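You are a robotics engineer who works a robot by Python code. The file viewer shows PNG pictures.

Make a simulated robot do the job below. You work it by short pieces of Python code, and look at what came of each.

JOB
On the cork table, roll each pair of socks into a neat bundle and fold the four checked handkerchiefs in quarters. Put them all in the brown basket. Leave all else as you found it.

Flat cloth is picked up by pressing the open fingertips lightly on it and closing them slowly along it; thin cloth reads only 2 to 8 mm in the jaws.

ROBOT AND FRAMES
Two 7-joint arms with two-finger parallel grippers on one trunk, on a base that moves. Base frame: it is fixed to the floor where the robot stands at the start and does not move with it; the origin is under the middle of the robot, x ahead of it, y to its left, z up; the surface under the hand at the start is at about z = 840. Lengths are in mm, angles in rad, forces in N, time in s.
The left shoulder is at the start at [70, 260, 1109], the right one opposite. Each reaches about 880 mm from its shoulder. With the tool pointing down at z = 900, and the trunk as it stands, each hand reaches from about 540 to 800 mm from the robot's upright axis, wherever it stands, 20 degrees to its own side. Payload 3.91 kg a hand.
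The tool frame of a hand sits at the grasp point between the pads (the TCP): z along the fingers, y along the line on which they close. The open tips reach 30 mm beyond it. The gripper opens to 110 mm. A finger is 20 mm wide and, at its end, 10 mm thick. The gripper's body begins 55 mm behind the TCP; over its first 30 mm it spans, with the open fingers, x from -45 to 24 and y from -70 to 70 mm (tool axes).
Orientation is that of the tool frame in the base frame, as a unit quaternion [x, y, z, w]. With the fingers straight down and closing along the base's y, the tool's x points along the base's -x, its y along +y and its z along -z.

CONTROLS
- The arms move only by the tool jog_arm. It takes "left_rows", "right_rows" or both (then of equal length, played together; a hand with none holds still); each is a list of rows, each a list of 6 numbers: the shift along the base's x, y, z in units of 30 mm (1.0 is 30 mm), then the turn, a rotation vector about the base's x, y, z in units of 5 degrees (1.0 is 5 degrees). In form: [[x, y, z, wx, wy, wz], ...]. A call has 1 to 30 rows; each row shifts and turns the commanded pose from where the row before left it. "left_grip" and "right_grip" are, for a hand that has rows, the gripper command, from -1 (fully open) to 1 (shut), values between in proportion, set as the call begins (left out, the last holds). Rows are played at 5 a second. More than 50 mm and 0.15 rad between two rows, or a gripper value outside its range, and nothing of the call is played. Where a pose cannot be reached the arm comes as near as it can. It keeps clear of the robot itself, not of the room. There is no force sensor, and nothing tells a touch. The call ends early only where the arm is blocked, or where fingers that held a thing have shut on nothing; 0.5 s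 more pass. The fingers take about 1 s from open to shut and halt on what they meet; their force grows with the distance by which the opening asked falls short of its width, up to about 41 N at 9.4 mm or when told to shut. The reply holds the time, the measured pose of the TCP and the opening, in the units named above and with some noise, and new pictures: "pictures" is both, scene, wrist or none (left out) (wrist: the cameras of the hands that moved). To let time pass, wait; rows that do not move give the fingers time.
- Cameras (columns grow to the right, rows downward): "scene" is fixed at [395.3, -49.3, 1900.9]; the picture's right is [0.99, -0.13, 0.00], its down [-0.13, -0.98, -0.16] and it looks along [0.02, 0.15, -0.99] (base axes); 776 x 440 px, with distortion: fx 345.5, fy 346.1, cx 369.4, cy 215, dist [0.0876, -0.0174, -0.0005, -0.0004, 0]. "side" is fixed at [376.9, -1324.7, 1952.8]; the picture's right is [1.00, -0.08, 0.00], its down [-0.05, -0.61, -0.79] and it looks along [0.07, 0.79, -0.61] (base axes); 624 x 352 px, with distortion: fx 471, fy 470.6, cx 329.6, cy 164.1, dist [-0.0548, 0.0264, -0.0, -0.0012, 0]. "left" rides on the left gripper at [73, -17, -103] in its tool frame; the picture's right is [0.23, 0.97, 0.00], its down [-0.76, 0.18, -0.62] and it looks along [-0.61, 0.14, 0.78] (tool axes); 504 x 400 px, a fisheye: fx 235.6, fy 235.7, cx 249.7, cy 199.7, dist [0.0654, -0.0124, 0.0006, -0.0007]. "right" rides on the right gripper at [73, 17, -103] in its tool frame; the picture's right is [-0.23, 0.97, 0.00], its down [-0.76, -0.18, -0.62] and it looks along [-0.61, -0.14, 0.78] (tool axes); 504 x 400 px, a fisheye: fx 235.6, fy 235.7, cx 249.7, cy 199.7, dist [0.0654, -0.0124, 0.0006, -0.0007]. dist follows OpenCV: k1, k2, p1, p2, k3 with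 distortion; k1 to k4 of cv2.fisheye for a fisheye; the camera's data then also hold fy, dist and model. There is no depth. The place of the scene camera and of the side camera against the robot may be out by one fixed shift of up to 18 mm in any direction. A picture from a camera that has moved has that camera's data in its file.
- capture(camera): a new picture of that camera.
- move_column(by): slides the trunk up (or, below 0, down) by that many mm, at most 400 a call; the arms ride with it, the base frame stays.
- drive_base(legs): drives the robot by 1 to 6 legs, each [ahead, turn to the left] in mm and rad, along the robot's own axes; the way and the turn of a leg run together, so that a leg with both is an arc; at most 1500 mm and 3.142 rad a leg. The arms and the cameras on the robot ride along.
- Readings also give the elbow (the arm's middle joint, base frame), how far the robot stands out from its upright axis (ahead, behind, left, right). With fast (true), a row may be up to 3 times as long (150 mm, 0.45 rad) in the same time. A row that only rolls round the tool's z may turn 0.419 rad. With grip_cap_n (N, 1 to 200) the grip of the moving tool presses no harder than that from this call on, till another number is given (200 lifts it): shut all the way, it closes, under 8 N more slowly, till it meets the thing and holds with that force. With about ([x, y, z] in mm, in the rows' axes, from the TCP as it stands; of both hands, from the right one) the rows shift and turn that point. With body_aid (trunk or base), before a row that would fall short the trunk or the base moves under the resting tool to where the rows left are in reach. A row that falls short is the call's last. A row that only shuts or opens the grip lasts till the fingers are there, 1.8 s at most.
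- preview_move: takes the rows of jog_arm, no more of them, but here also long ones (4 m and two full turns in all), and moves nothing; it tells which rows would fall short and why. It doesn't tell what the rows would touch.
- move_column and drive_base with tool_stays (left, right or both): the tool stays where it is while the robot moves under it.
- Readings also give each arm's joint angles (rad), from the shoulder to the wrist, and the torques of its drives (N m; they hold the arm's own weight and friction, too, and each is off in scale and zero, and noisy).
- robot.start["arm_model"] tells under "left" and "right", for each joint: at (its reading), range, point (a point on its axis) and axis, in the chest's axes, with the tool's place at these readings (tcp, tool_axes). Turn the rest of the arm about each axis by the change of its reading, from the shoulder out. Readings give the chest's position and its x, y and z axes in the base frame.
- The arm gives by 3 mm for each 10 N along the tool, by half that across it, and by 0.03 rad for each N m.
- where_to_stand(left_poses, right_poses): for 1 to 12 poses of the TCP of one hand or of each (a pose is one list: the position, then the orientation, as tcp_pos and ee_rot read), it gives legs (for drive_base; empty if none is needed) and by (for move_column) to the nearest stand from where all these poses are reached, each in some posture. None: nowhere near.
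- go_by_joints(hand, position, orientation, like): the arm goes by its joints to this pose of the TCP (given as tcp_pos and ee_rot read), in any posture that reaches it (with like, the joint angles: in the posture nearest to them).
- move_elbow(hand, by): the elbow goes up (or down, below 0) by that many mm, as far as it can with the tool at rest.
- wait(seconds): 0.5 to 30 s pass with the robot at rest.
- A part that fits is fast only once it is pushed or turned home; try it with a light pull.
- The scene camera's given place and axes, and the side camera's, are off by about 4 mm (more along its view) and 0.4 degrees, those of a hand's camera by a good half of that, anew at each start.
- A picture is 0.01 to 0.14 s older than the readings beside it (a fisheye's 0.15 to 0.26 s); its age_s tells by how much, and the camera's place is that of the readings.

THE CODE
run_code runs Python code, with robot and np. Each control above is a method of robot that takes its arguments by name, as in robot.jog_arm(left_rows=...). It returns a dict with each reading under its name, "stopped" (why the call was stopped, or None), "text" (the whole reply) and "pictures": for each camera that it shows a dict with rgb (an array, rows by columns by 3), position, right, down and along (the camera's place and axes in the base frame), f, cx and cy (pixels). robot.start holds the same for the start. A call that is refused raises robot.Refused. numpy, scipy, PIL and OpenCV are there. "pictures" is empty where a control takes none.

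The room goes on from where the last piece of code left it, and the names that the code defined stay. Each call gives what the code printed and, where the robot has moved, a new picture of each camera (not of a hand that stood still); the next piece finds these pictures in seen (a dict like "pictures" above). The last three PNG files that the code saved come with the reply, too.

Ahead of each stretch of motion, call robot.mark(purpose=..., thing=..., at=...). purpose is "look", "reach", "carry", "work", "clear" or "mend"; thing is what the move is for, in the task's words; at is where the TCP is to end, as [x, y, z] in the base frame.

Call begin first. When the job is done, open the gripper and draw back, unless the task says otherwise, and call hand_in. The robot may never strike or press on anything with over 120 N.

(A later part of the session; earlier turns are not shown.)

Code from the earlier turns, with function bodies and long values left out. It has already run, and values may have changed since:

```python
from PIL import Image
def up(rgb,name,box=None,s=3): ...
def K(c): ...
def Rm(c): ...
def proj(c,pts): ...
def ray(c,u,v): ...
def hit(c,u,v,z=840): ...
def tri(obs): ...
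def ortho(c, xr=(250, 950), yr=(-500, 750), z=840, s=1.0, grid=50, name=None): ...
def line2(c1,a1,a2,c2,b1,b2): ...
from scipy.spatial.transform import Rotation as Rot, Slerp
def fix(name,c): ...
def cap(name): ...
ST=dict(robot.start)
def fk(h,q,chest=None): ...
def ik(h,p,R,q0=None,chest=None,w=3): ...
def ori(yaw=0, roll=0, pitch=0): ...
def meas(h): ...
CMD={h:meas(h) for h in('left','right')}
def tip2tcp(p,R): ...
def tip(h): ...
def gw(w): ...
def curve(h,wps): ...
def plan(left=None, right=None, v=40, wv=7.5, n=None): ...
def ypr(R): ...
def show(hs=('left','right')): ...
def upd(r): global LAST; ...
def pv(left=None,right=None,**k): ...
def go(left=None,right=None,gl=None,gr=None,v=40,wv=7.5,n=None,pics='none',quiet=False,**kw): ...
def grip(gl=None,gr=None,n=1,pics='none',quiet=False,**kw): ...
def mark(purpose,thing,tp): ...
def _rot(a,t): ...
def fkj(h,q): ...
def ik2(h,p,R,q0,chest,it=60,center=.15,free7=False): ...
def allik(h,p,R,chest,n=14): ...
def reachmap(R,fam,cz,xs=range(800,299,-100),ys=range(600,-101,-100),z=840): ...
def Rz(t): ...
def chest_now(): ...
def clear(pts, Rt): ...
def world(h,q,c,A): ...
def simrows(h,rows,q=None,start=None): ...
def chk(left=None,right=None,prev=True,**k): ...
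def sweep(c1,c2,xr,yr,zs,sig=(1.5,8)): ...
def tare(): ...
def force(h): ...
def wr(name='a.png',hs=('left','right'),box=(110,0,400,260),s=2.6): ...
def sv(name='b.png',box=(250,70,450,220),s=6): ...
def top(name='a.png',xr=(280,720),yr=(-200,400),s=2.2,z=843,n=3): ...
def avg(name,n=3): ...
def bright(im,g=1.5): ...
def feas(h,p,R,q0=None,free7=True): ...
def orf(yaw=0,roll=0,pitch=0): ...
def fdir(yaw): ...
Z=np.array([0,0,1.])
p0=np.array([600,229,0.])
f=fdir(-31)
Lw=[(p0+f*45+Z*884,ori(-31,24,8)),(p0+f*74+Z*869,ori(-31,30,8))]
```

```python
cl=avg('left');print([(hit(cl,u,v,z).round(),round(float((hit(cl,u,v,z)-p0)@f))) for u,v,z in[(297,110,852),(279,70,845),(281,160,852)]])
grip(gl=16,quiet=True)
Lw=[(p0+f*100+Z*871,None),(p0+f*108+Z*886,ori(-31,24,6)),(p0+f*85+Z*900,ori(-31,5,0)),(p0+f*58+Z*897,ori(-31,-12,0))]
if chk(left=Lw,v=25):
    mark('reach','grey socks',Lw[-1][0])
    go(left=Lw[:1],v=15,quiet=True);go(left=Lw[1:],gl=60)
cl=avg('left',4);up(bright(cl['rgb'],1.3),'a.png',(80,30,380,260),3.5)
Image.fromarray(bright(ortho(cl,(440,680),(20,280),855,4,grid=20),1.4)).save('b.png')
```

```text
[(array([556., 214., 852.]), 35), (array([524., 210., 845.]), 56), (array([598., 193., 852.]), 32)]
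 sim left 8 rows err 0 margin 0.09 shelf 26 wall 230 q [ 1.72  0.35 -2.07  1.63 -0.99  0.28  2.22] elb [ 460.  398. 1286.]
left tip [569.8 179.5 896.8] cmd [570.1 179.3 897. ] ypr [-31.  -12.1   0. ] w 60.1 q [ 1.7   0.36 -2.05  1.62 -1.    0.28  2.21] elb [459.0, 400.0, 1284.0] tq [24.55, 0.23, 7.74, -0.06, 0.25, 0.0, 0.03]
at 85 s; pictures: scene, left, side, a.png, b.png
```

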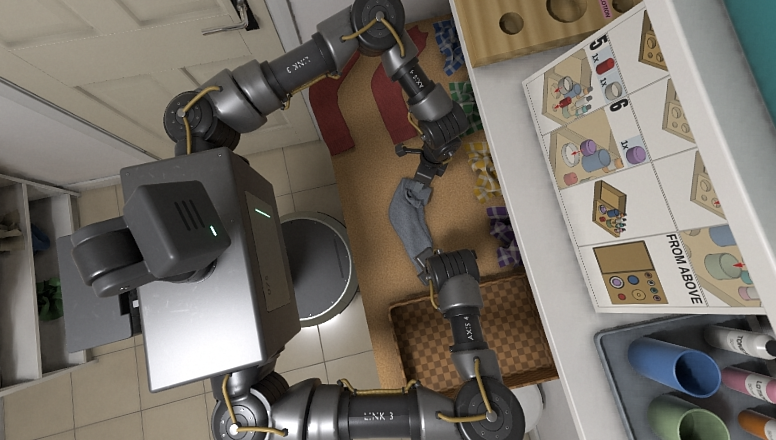

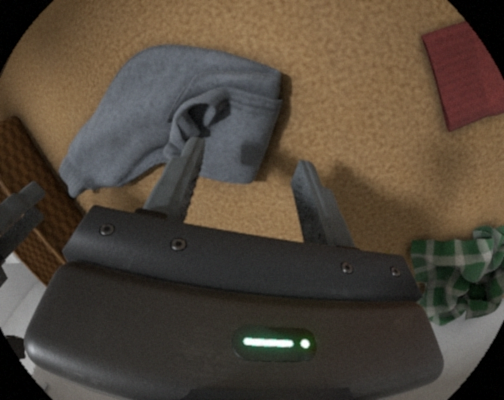

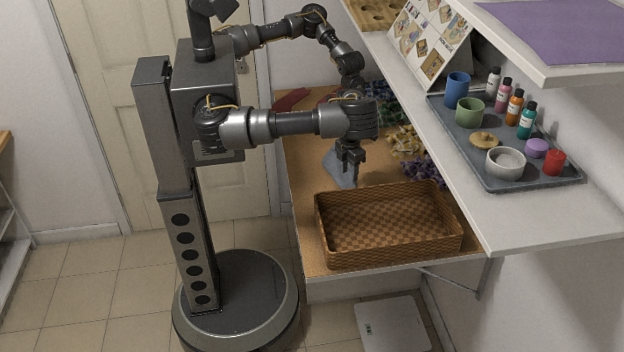

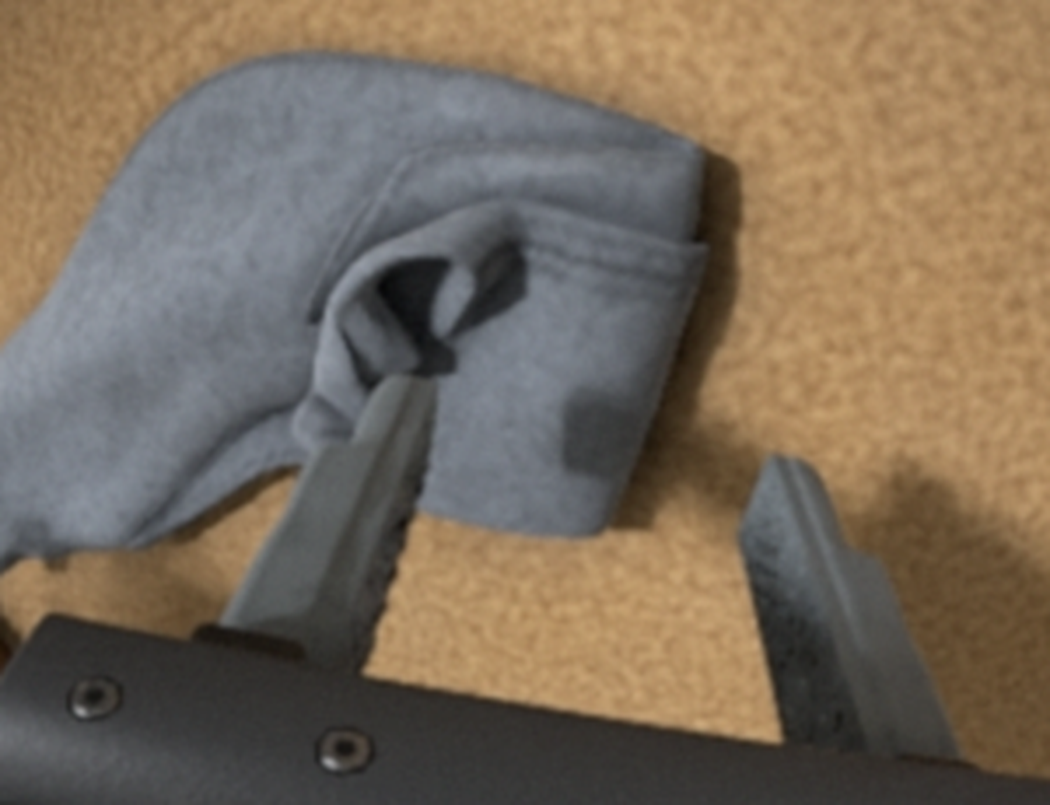

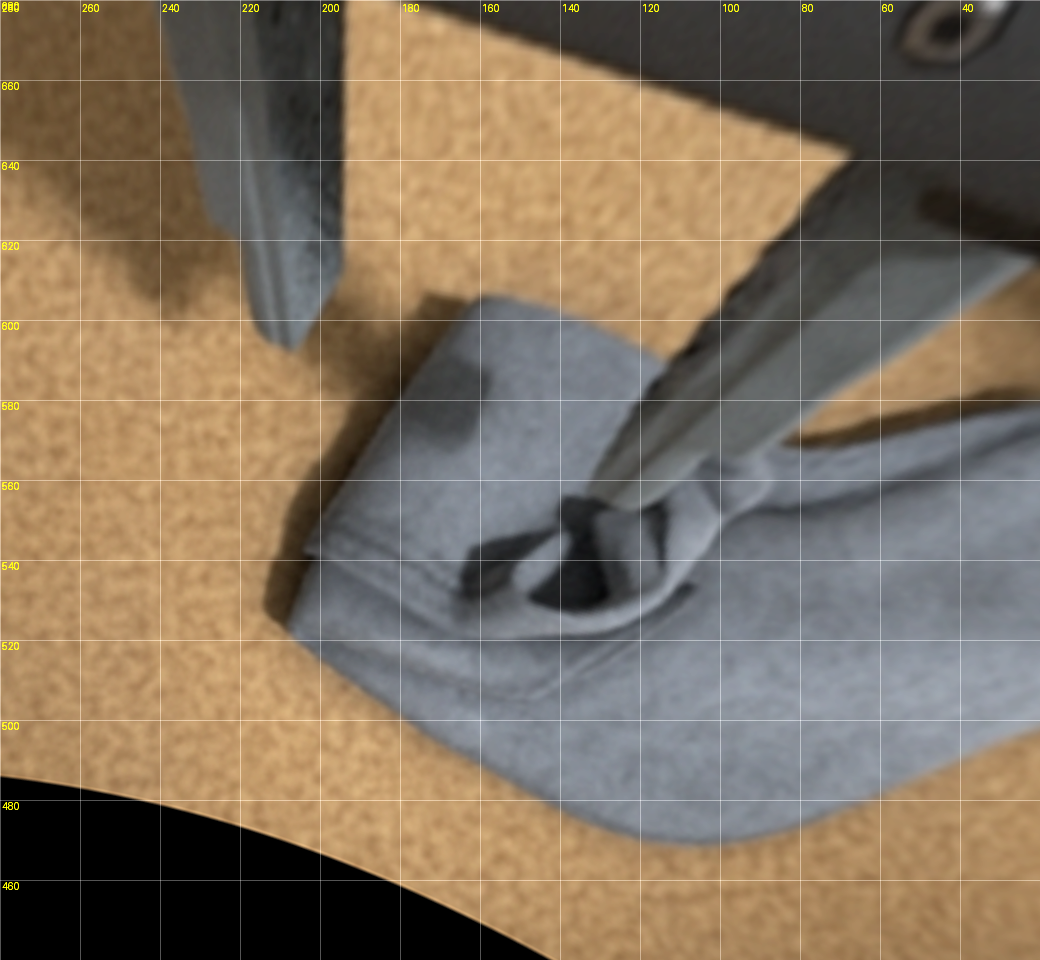

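```python
e0=np.array([562,184,0.]);yw=-29;f=fdir(yw)
pc=e0+f*12
mark('reach','grey socks',pc+Z*843)
go(left=[(pc+Z*866,ori(yw,-9)),(pc+Z*841.5,None)],gl=40,v=20)
grip(gl=0,grip_cap_n=15)
wr('a.png',hs=('left',),box=(100,50,380,260),s=3.5)
```

```text
left tip [555.5 172.8 844.6] cmd [556.2 173.5 841.5] ypr [-28.9  -9.   -0. ] w 45.8 q [ 1.61  0.33 -2.07  1.63 -0.98  0.12  2.27] elb [465.0, 390.0, 1247.0] tq [20.87, 0.5, 4.8, 0.47, -0.13, -0.14, 0.07]
left tip [554.5 169.8 845.8] cmd [556.2 173.5 841.5] ypr [-29.1  -9.7   0.1] w 8.8 q [ 1.61  0.33 -2.08  1.64 -0.96  0.14  2.27] elb [465.0, 390.0, 1249.0] tq [19.79, 2.45, 3.72, -1.28, -0.91, -1.02, -0.03]
at 90 s; pictures: scene, left, side, a.png
```

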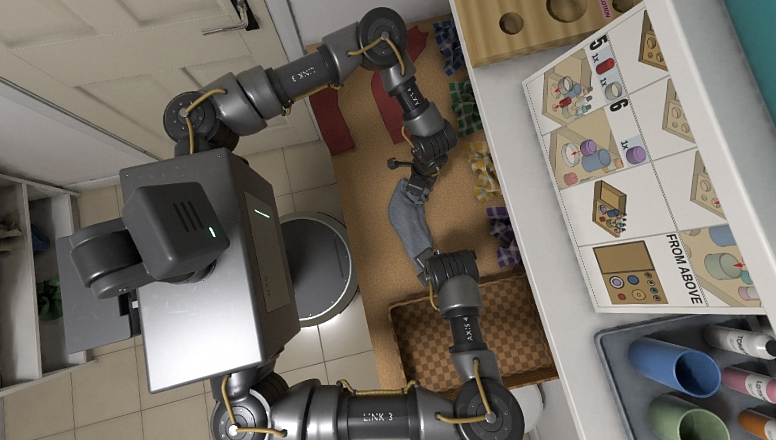

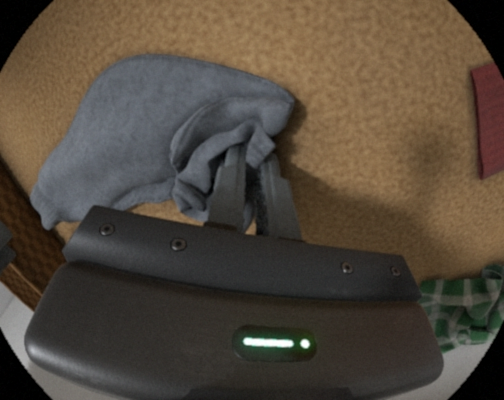

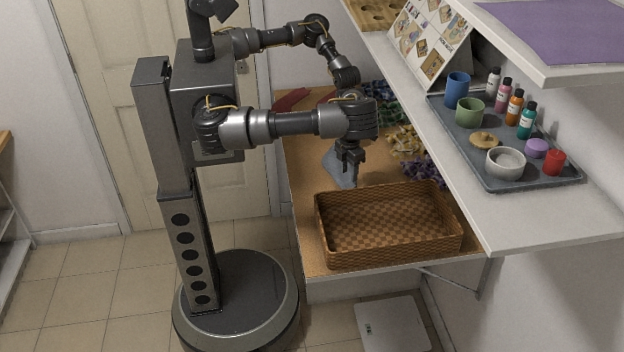

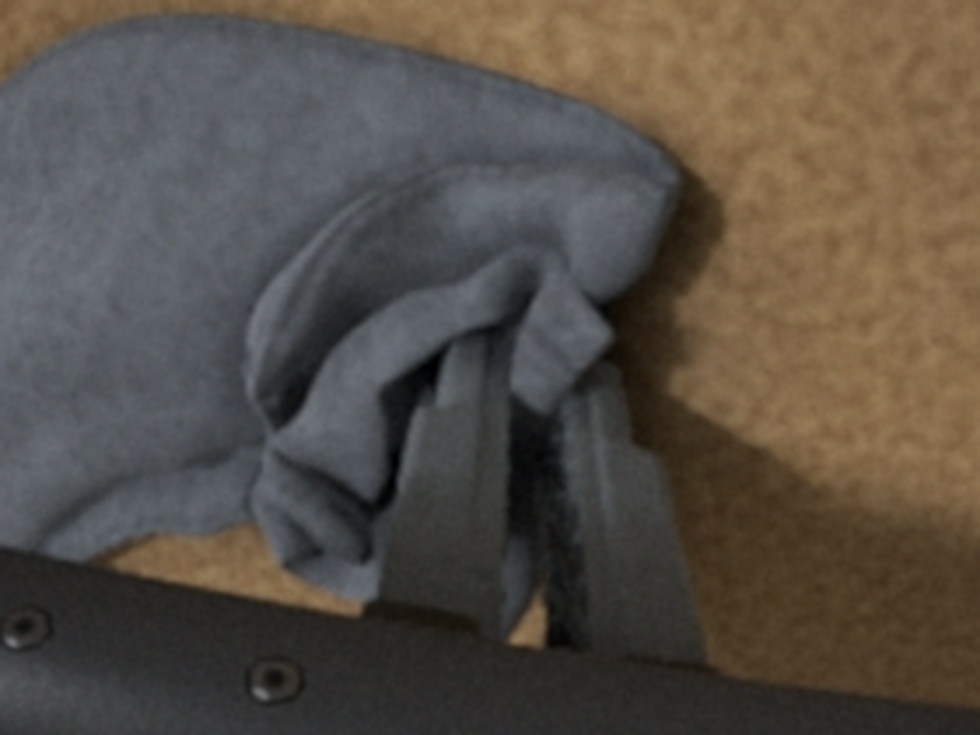

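```python
p0=pc.copy()
Lw=[(p0+f*2+Z*868,ori(yw,0,2)),(p0+f*16+Z*886,ori(yw,12,4)),(p0+f*40+Z*886,ori(yw,22,4)),(p0+f*62+Z*874,ori(yw,27,4))]
if chk(left=Lw,v=15):
    mark('work','grey socks',Lw[-1][0])
    go(left=Lw,v=15)
wr('a.png',hs=('left',),box=(100,30,380,240),s=3.5)
```

```text
sim left 8 rows err 0 margin 0.04 shelf 68 wall 246 q [ 1.71 -0.21 -2.19  1.82 -1.36 -0.17  2.96] elb [ 482.  191. 1282.]
left tip [525.6 118.6 873.8] cmd [526.1 119.3 874. ] ypr [-28.8  27.1   4.2] w 7.0 q [ 1.73 -0.23 -2.22  1.82 -1.32 -0.16  2.98] elb [481.0, 184.0, 1289.0] tq [20.8, 1.64, 5.63, -0.13, -0.85, -0.23, -0.06]
at 92 s; pictures: scene, left, side, a.png
```

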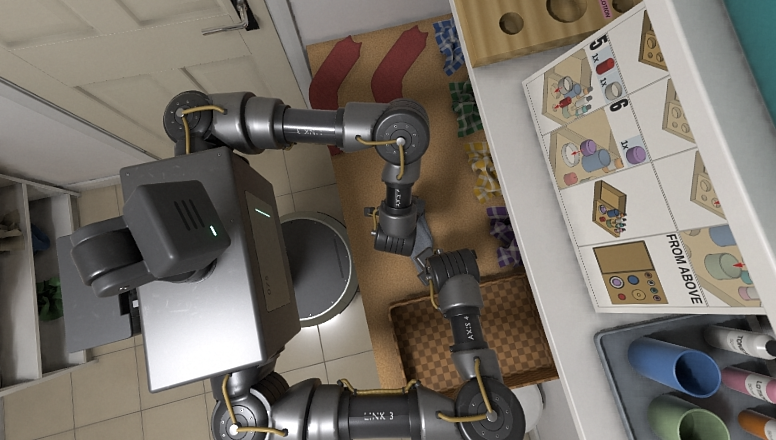

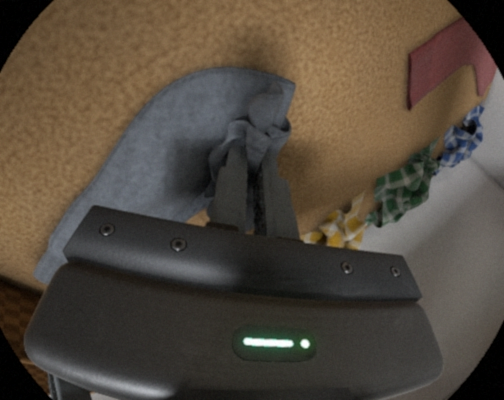

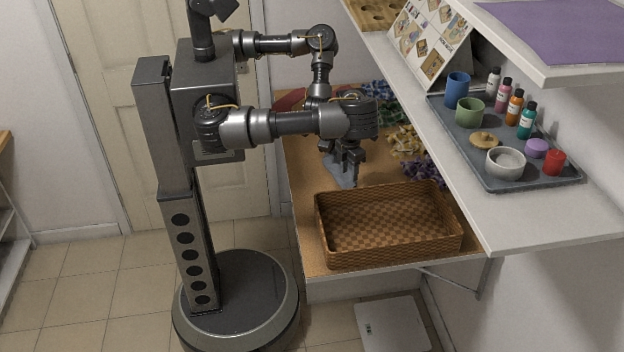

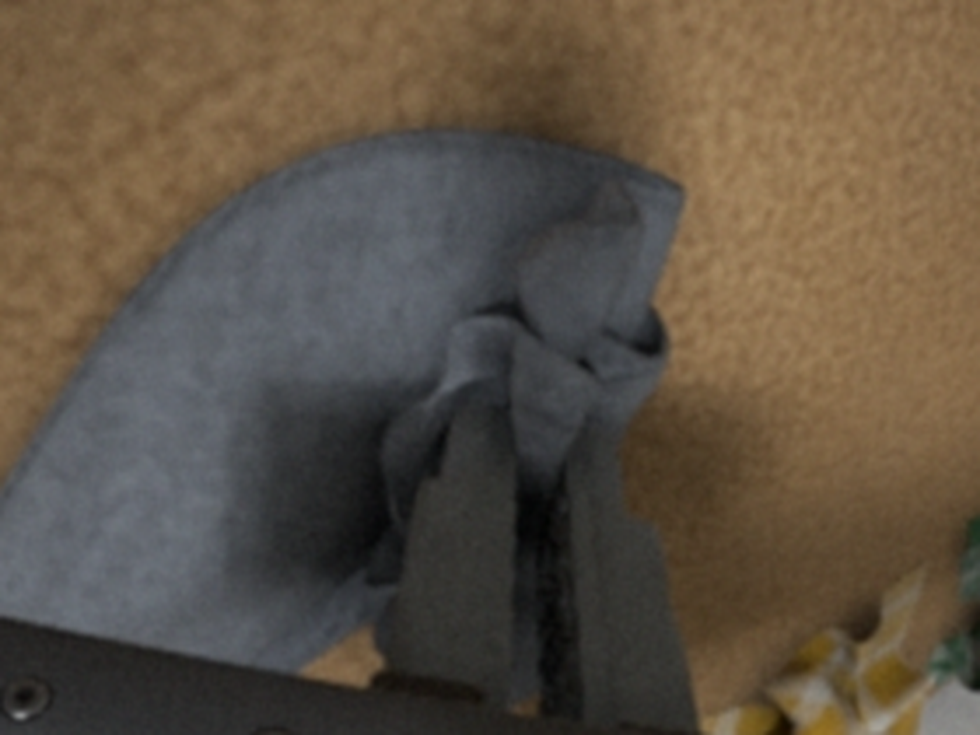

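```python
grip(gl=20,quiet=True)
Lw=[(p0+f*82+Z*877,ori(yw,22,4)),(p0+f*90+Z*895,ori(yw,14,2)),(p0+f*70+Z*908,ori(-22,0,0)),(p0+f*48+Z*905,ori(-15,-12,0))]
if chk(left=Lw,v=25):
    mark('reach','grey socks',Lw[-1][0])
    go(left=Lw[:1],v=15,quiet=True);go(left=Lw[1:],gl=56)
cl=avg('left',4);up(bright(cl['rgb'],1.3),'a.png',(60,30,380,260),3.5)
Image.fromarray(bright(ortho(cl,(420,660),(-60,240),858,4,grid=20),1.4)).save('b.png')
```

```text
sim left 7 rows err 0 margin 0.03 shelf 56 wall 236 q [ 1.7   0.34 -1.99  1.82 -0.99  0.12  2.68] elb [ 463.  392. 1285.]
left tip [532.9 132.  904.3] cmd [532.9 131.5 905. ] ypr [-15.  -11.9  -0. ] w 56.0 q [ 1.7   0.33 -2.    1.82 -0.98  0.12  2.69] elb [463.0, 391.0, 1287.0] tq [23.24, 0.07, 7.9, -0.05, 0.36, -0.12, 0.07]
at 96 s; pictures: scene, left, side, a.png, b.png
```

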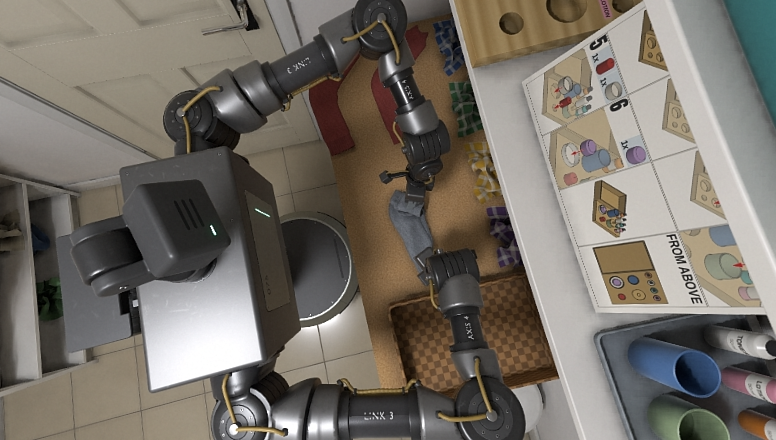

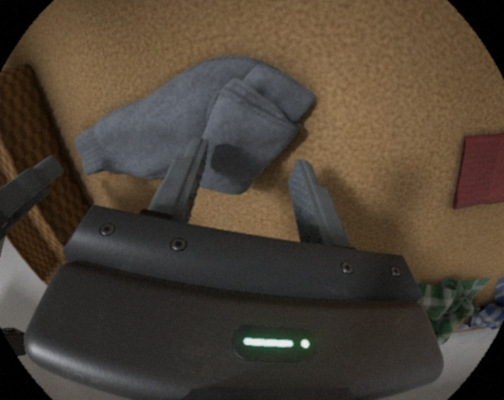

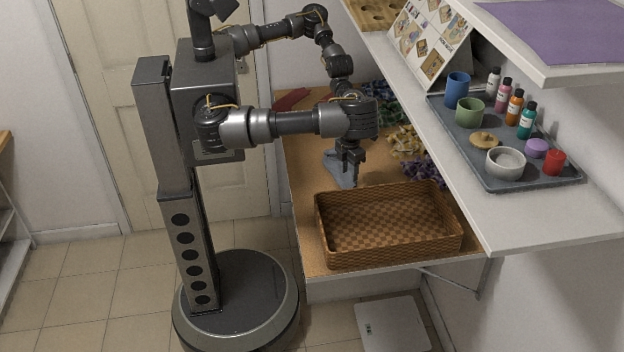

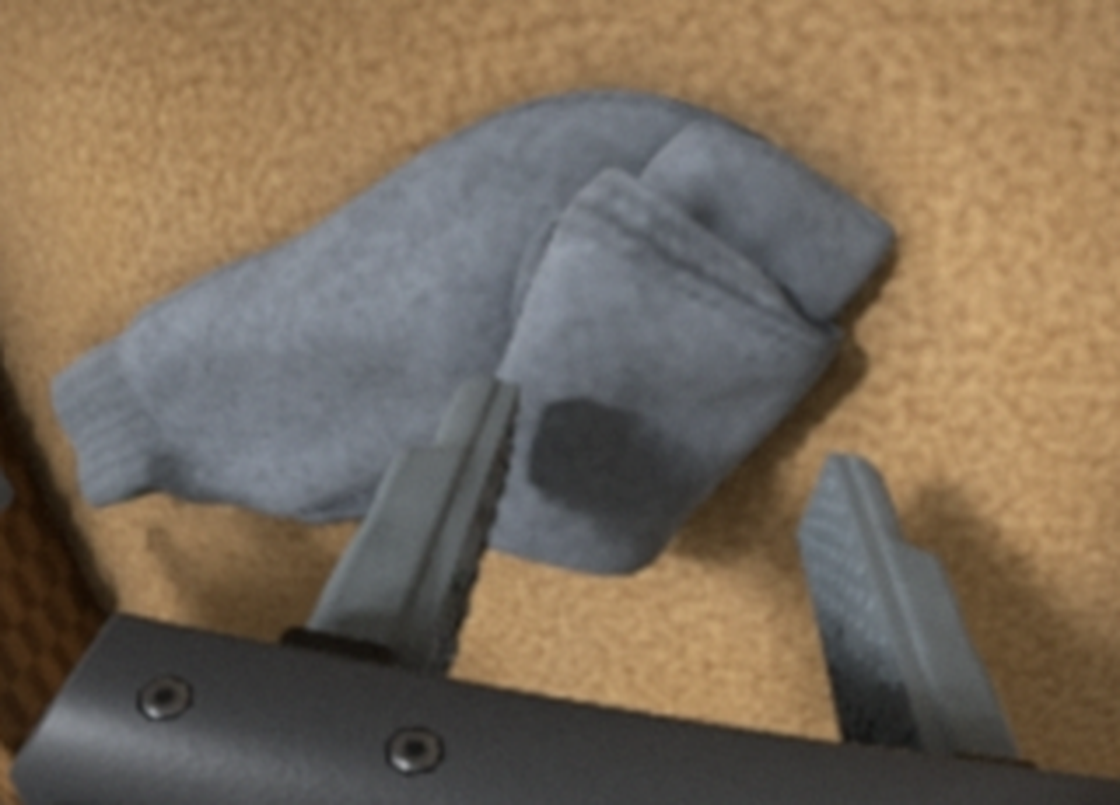

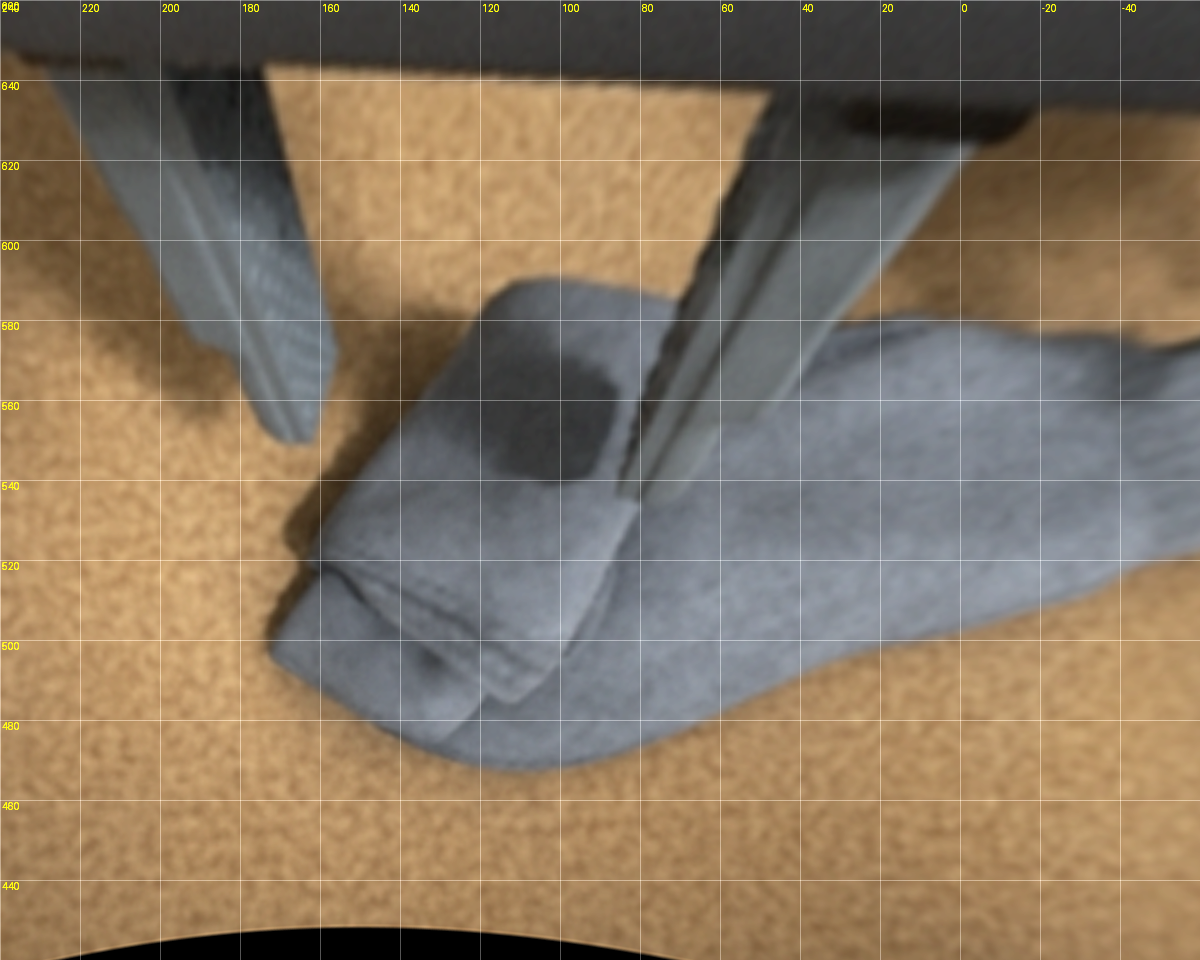

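```python
def spin(h,deg,w=None):
    p,R=CMD[h];n=int(np.ceil(abs(np.radians(deg))/.40))
    row=np.r_[0,0,0,R[:,2]*deg/n/5].tolist()
    a={h+'_rows':[row]*n}
    if w is not None: a[h+'_grip']=gw(w)
    r=upd(robot.jog_arm(pictures='none',**a))
    if r.get('stopped'): CMD[h]=meas(h);raise RuntimeError('stopped')
    CMD[h]=(p,Rot.from_rotvec(R[:,2]*np.radians(deg)).as_matrix()@R)
yw=-31;f=fdir(yw);e0=np.array([541,145,0.]);pc=e0+f*13
mark('reach','grey socks',pc+Z*846)
spin('left',195,44)
go(left=[(pc+Z*878,orf(yw,-12))],v=20)
cl=avg('left',3);up(bright(cl['rgb'],1.3),'a.png',(100,30,420,260),3.5)
Image.fromarray(bright(ortho(cl,(420,660),(-60,240),858,4,grid=20),1.4)).save('b.png')
```

```text
left tip [533.2 133.3 877.7] cmd [534.3 133.9 878. ] ypr [1.49e+02 1.20e+01 1.00e-01] w 44.0 q [ 1.74  0.25 -2.19  1.75 -0.82  0.21 -0.72] elb [471.0, 362.0, 1298.0] tq [24.14, 1.35, 6.92, -0.29, 0.41, -0.12, 0.1]
at 100 s; pictures: scene, left, side, a.png, b.png
```

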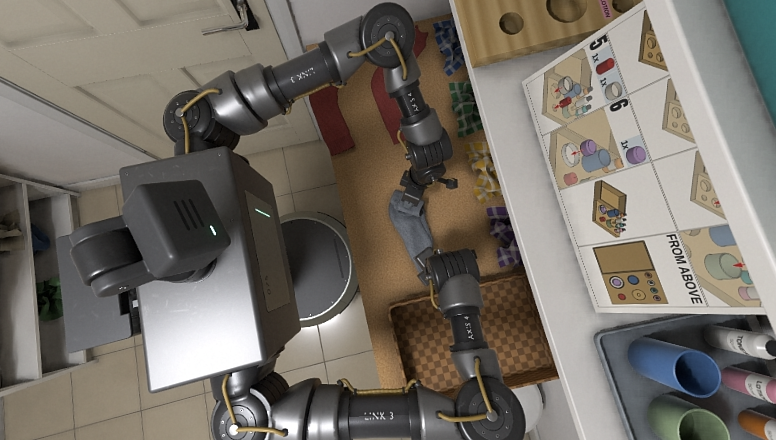

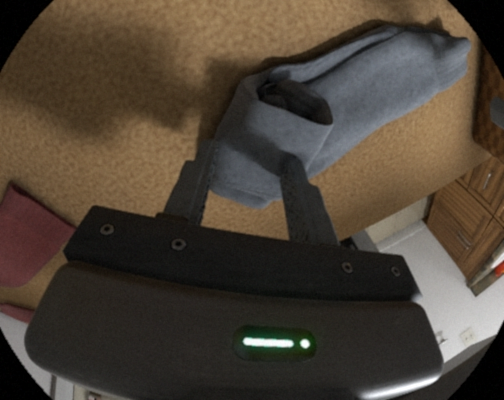

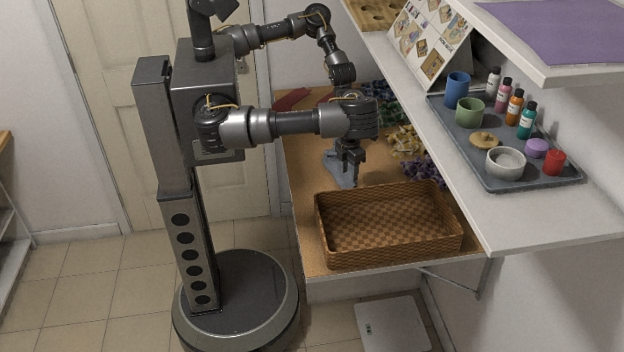

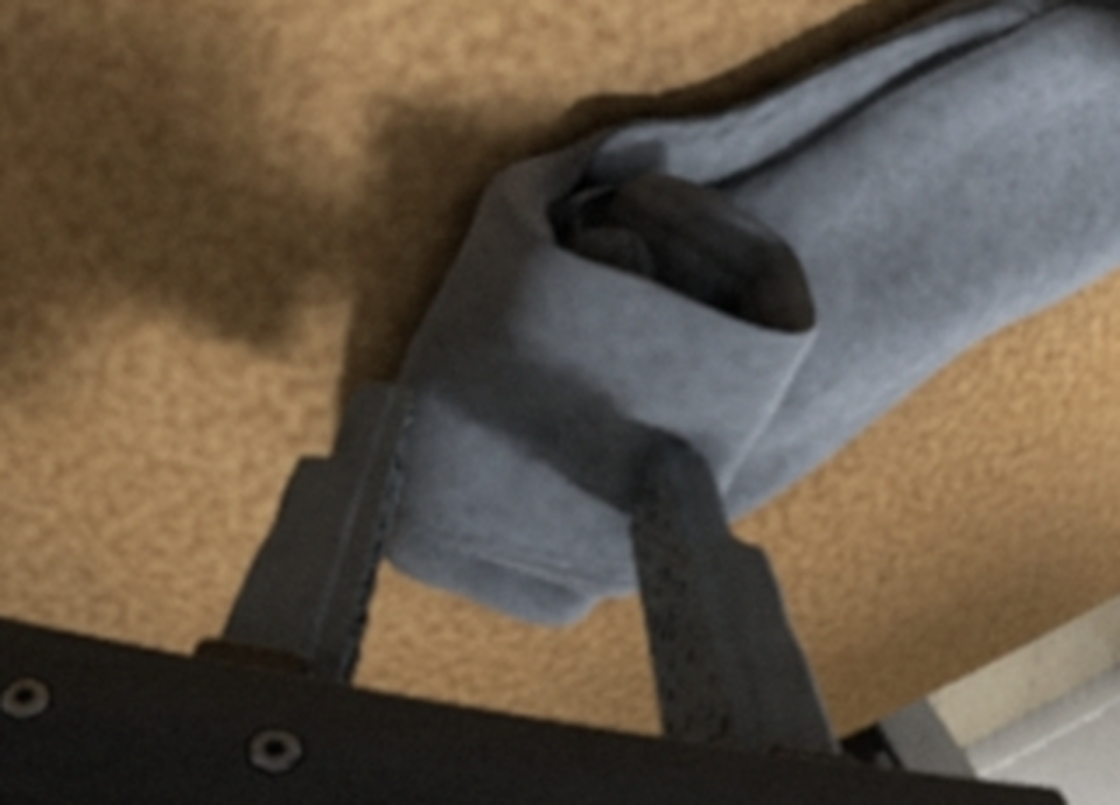

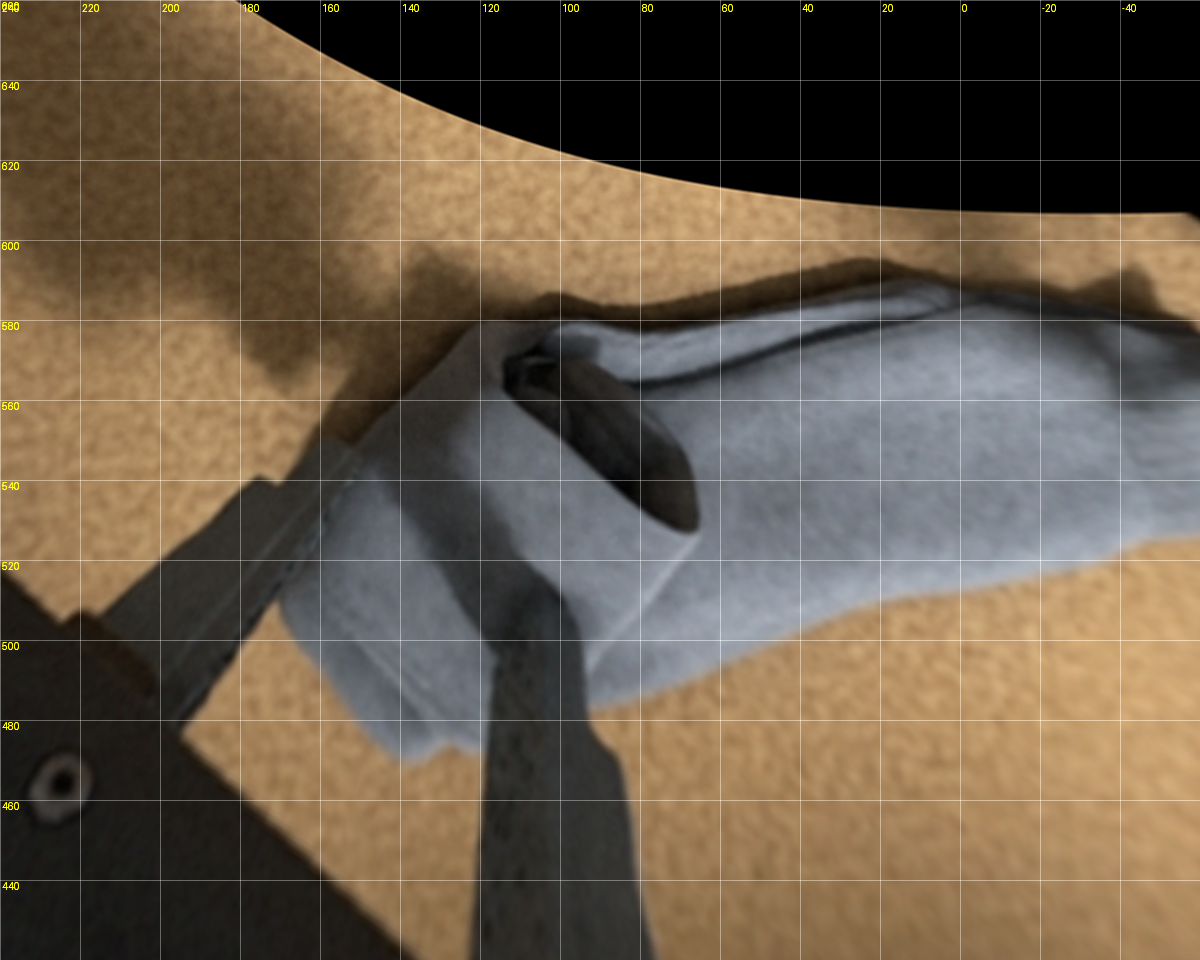

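```python
pc=np.array([536,136,0.])
go(left=[(pc+Z*860,orf(yw,-15)),(pc+Z*846,None)],v=15,quiet=True)
grip(gl=0,grip_cap_n=12)
wr('a.png',hs=('left',),box=(140,20,420,240),s=3.5)
Lw=[((535,134,872),orf(-27,-8)),((534,116,892),orf(-17,2)),((535,85,897),orf(-3,8)),((538,56,882),orf(8,12))]
Rw=[((552,-85,925),None),((554,-100,950),None),((554,-120,960),None),((552,-135,960),orf(18,0))]
if ST['left_gripper_width']>5 and chk(left=Lw,right=Rw,v=15):
    mark('work','grey socks',Lw[-1][0])
    go(left=Lw,right=Rw,v=15)
    wr('b.png',hs=('left',),box=(140,20,420,240),s=3.5)
```

```text
left tip [535.1 133.6 849. ] cmd [536. 136. 846.] ypr [ 1.49e+02  1.55e+01 -1.00e-01] w 12.5 q [ 1.67  0.27 -2.2   1.68 -0.77  0.23 -0.8 ] elb [472.0, 370.0, 1269.0] tq [20.45, 2.02, 4.03, -0.95, -0.49, -0.93, 0.02]
 sim left 9 rows err 0 margin 0.20 shelf 68 wall 264 q [ 1.72 -0.2  -2.13  1.49 -1.21  0.22  0.13] elb [ 481.  191. 1290.]
 sim right 9 rows err 0 margin 0.25 shelf 58 wall 705 q [ 1.86  0.42 -2.    2.01 -1.18  0.12 -0.23] elb [ 521. -353. 1341.]
left tip [537.1  55.7 881.8] cmd [538.  56. 882.] ypr [-1.718e+02 -1.210e+01  1.000e-01] w 8.4 q [ 1.73 -0.21 -2.14  1.5  -1.2   0.23  0.14] elb [481.0, 190.0, 1292.0] tq [22.71, 2.32, 6.33, -0.93, -0.34, -0.23, 0.08]
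right tip [ 552.1 -135.1  959.1] cmd [ 552. -135.  960.] ypr [-161.9    0.    -0.2] w 46.2 q [ 1.84  0.43 -1.97  2.01 -1.21  0.1  -0.23] elb [522.0, -356.0, 1334.0] tq [16.33, 1.03, 2.82, -1.23, -0.36, 0.07, 0.04]
at 107 s; pictures: scene, right, left, side, a.png, b.png
```

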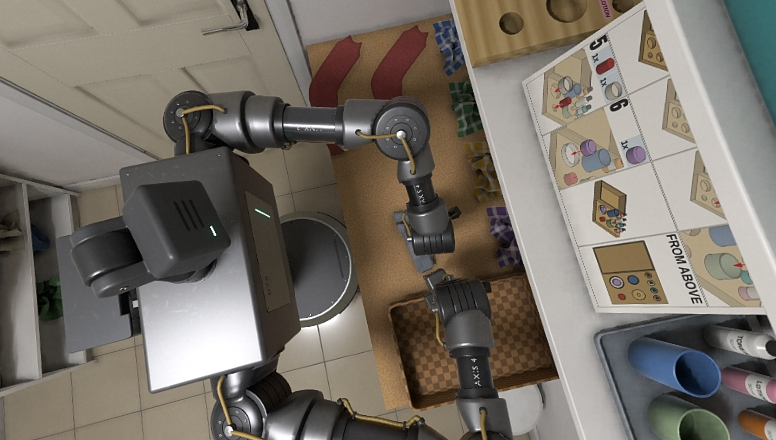

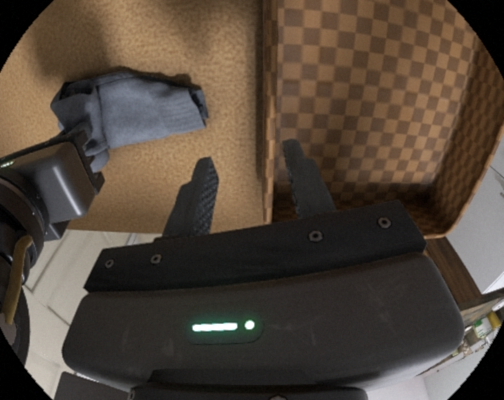

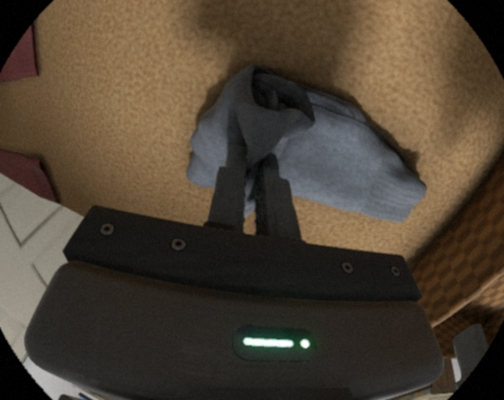

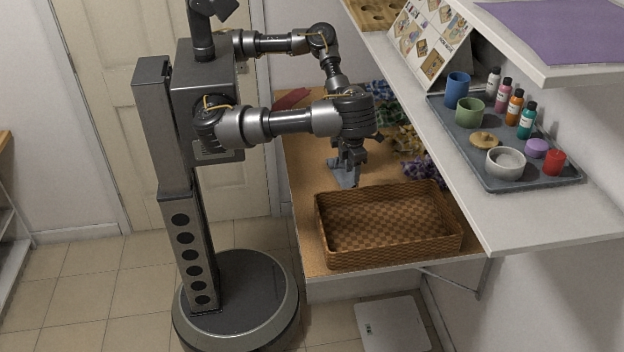

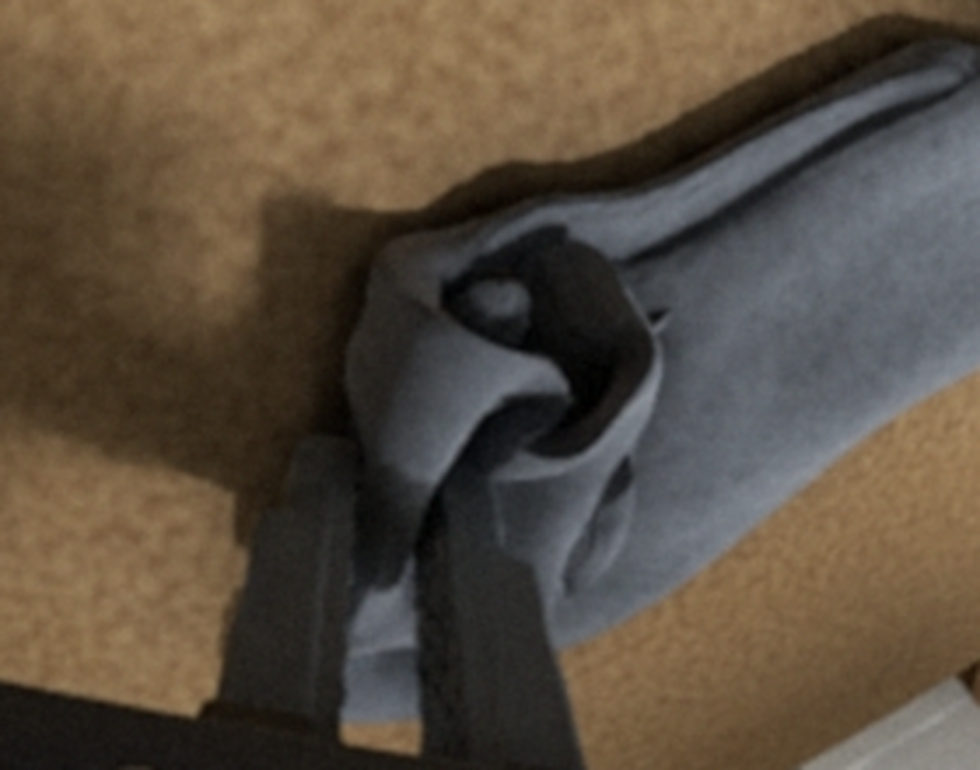

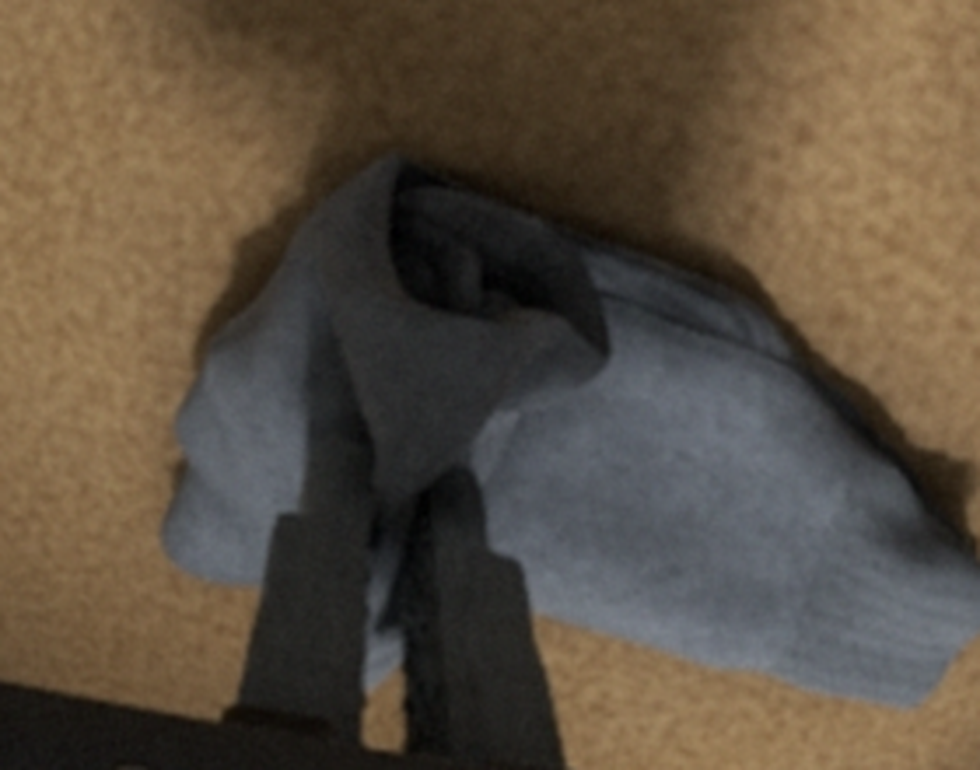

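```python
cr=avg('right',4);up(bright(cr['rgb'],1.3),'a.png',(20,30,260,220),4.5)
cl=avg('left',3)
Image.fromarray(bright(ortho(cl,(420,640),(-140,160),855,4,grid=20),1.5)).save('b.png')
sv('c.png',(300,130,400,200),10)
```

```text
at 107 s; pictures: a.png, b.png, c.png
```

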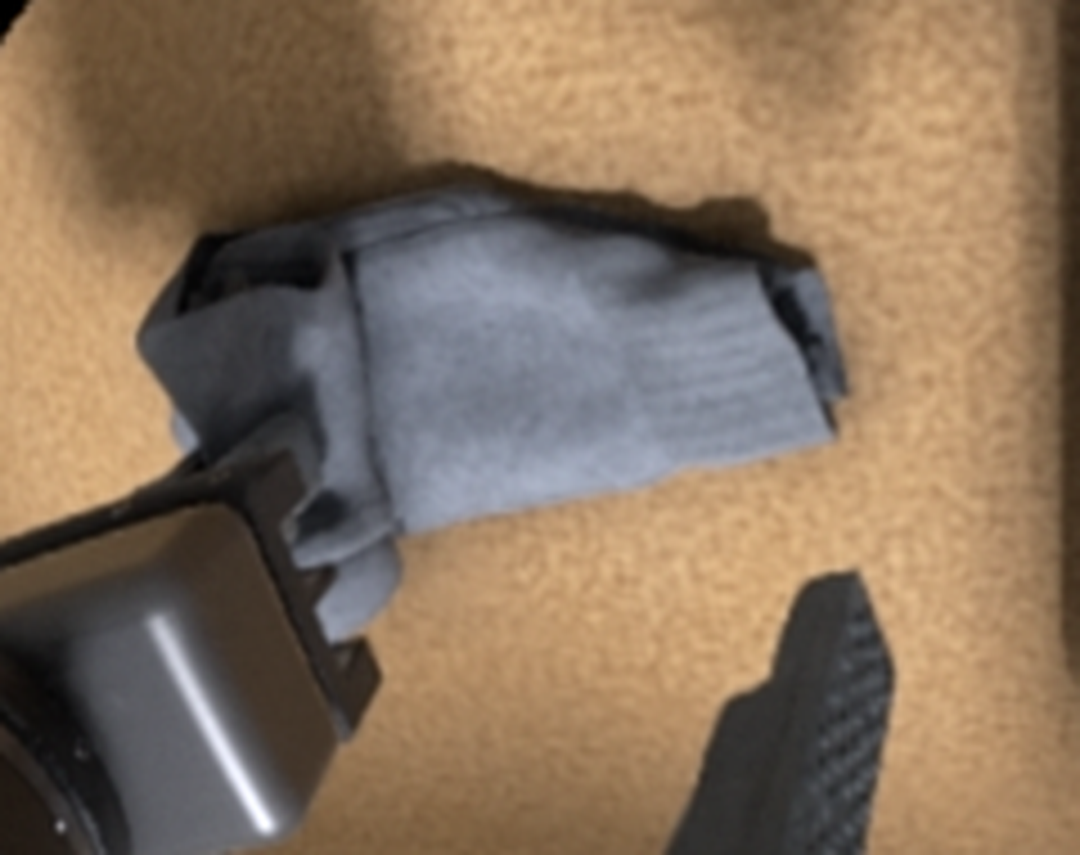

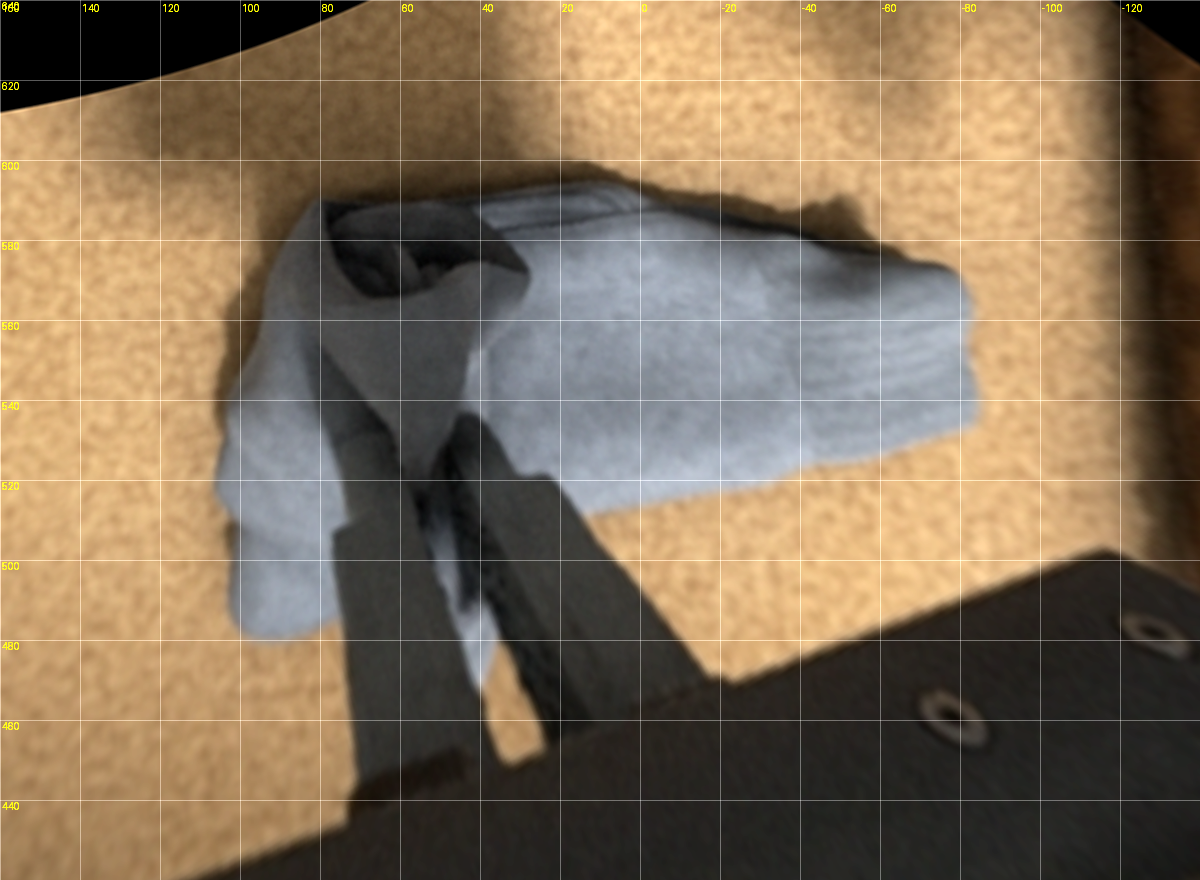

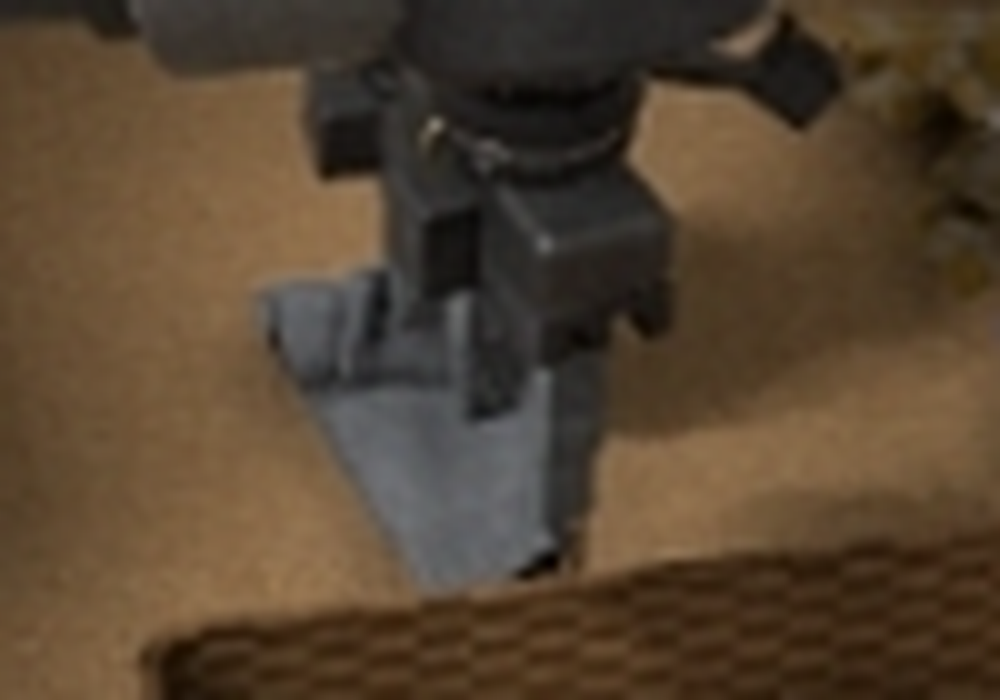

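```python
Lw=[((543,34,876),orf(11,12))]
chk(left=Lw,v=12)
go(left=Lw,v=12,quiet=True)
mark('clear','grey socks',(535,200,940))
grip(gl=26,quiet=True)
go(left=[((545,22,884),orf(11,8))],v=15,quiet=True)
Lw=[((545,22,912),orf(10,2)),((540,100,940),orf(0,-12)),((520,220,950),orf(-10,-25))]
Rw=[((552,-130,960),None),((548,-70,945),orf(14,0)),((542,30,925),orf(11,0))]
if chk(left=Lw,right=Rw):
    mark('reach','grey socks',(540,70,846))
    go(left=Lw,right=Rw,gr=50)
cr=avg('right',4);up(bright(cr['rgb'],1.3),'a.png',(100,20,420,250),3.5)
Image.fromarray(bright(ortho(cr,(420,640),(-140,160),860,4,grid=20),1.4)).save('b.png')
```

```text
sim left 3 rows err 0 margin 0.13 shelf 82 wall 357 q [ 1.71 -0.27 -2.14  1.39 -1.2   0.27  0.16] elb [ 478.  168. 1282.]
 sim left 8 rows err 0 margin 0.24 shelf 51 wall 114 q [ 1.8   0.7  -2.06  1.92 -0.83  0.31 -0.6 ] elb [ 388.  508. 1306.]
 sim right 8 rows err 0 margin 0.26 shelf 59 wall 588 q [ 1.77 -0.02 -1.98  1.68 -1.14  0.15  0.03] elb [ 532. -188. 1312.]
left tip [519.3 219.5 949.3] cmd [520. 220. 950.] ypr [170.2  25.1   0.2] w 26.5 q [ 1.8   0.7  -2.07  1.92 -0.82  0.31 -0.59] elb [388.0, 508.0, 1307.0] tq [20.96, -1.36, 7.68, 0.0, 0.65, 0.07, 0.12]
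right tip [542.2  29.4 924.2] cmd [542.  30. 925.] ypr [-1.687e+02  1.000e-01  2.000e-01] w 50.3 q [ 1.73 -0.   -1.92  1.66 -1.21  0.13 -0.  ] elb [534.0, -192.0, 1299.0] tq [17.44, 1.61, 3.23, -1.04, -0.23, 0.07, 0.05]
at 112 s; pictures: scene, right, left, side, a.png, b.png
```

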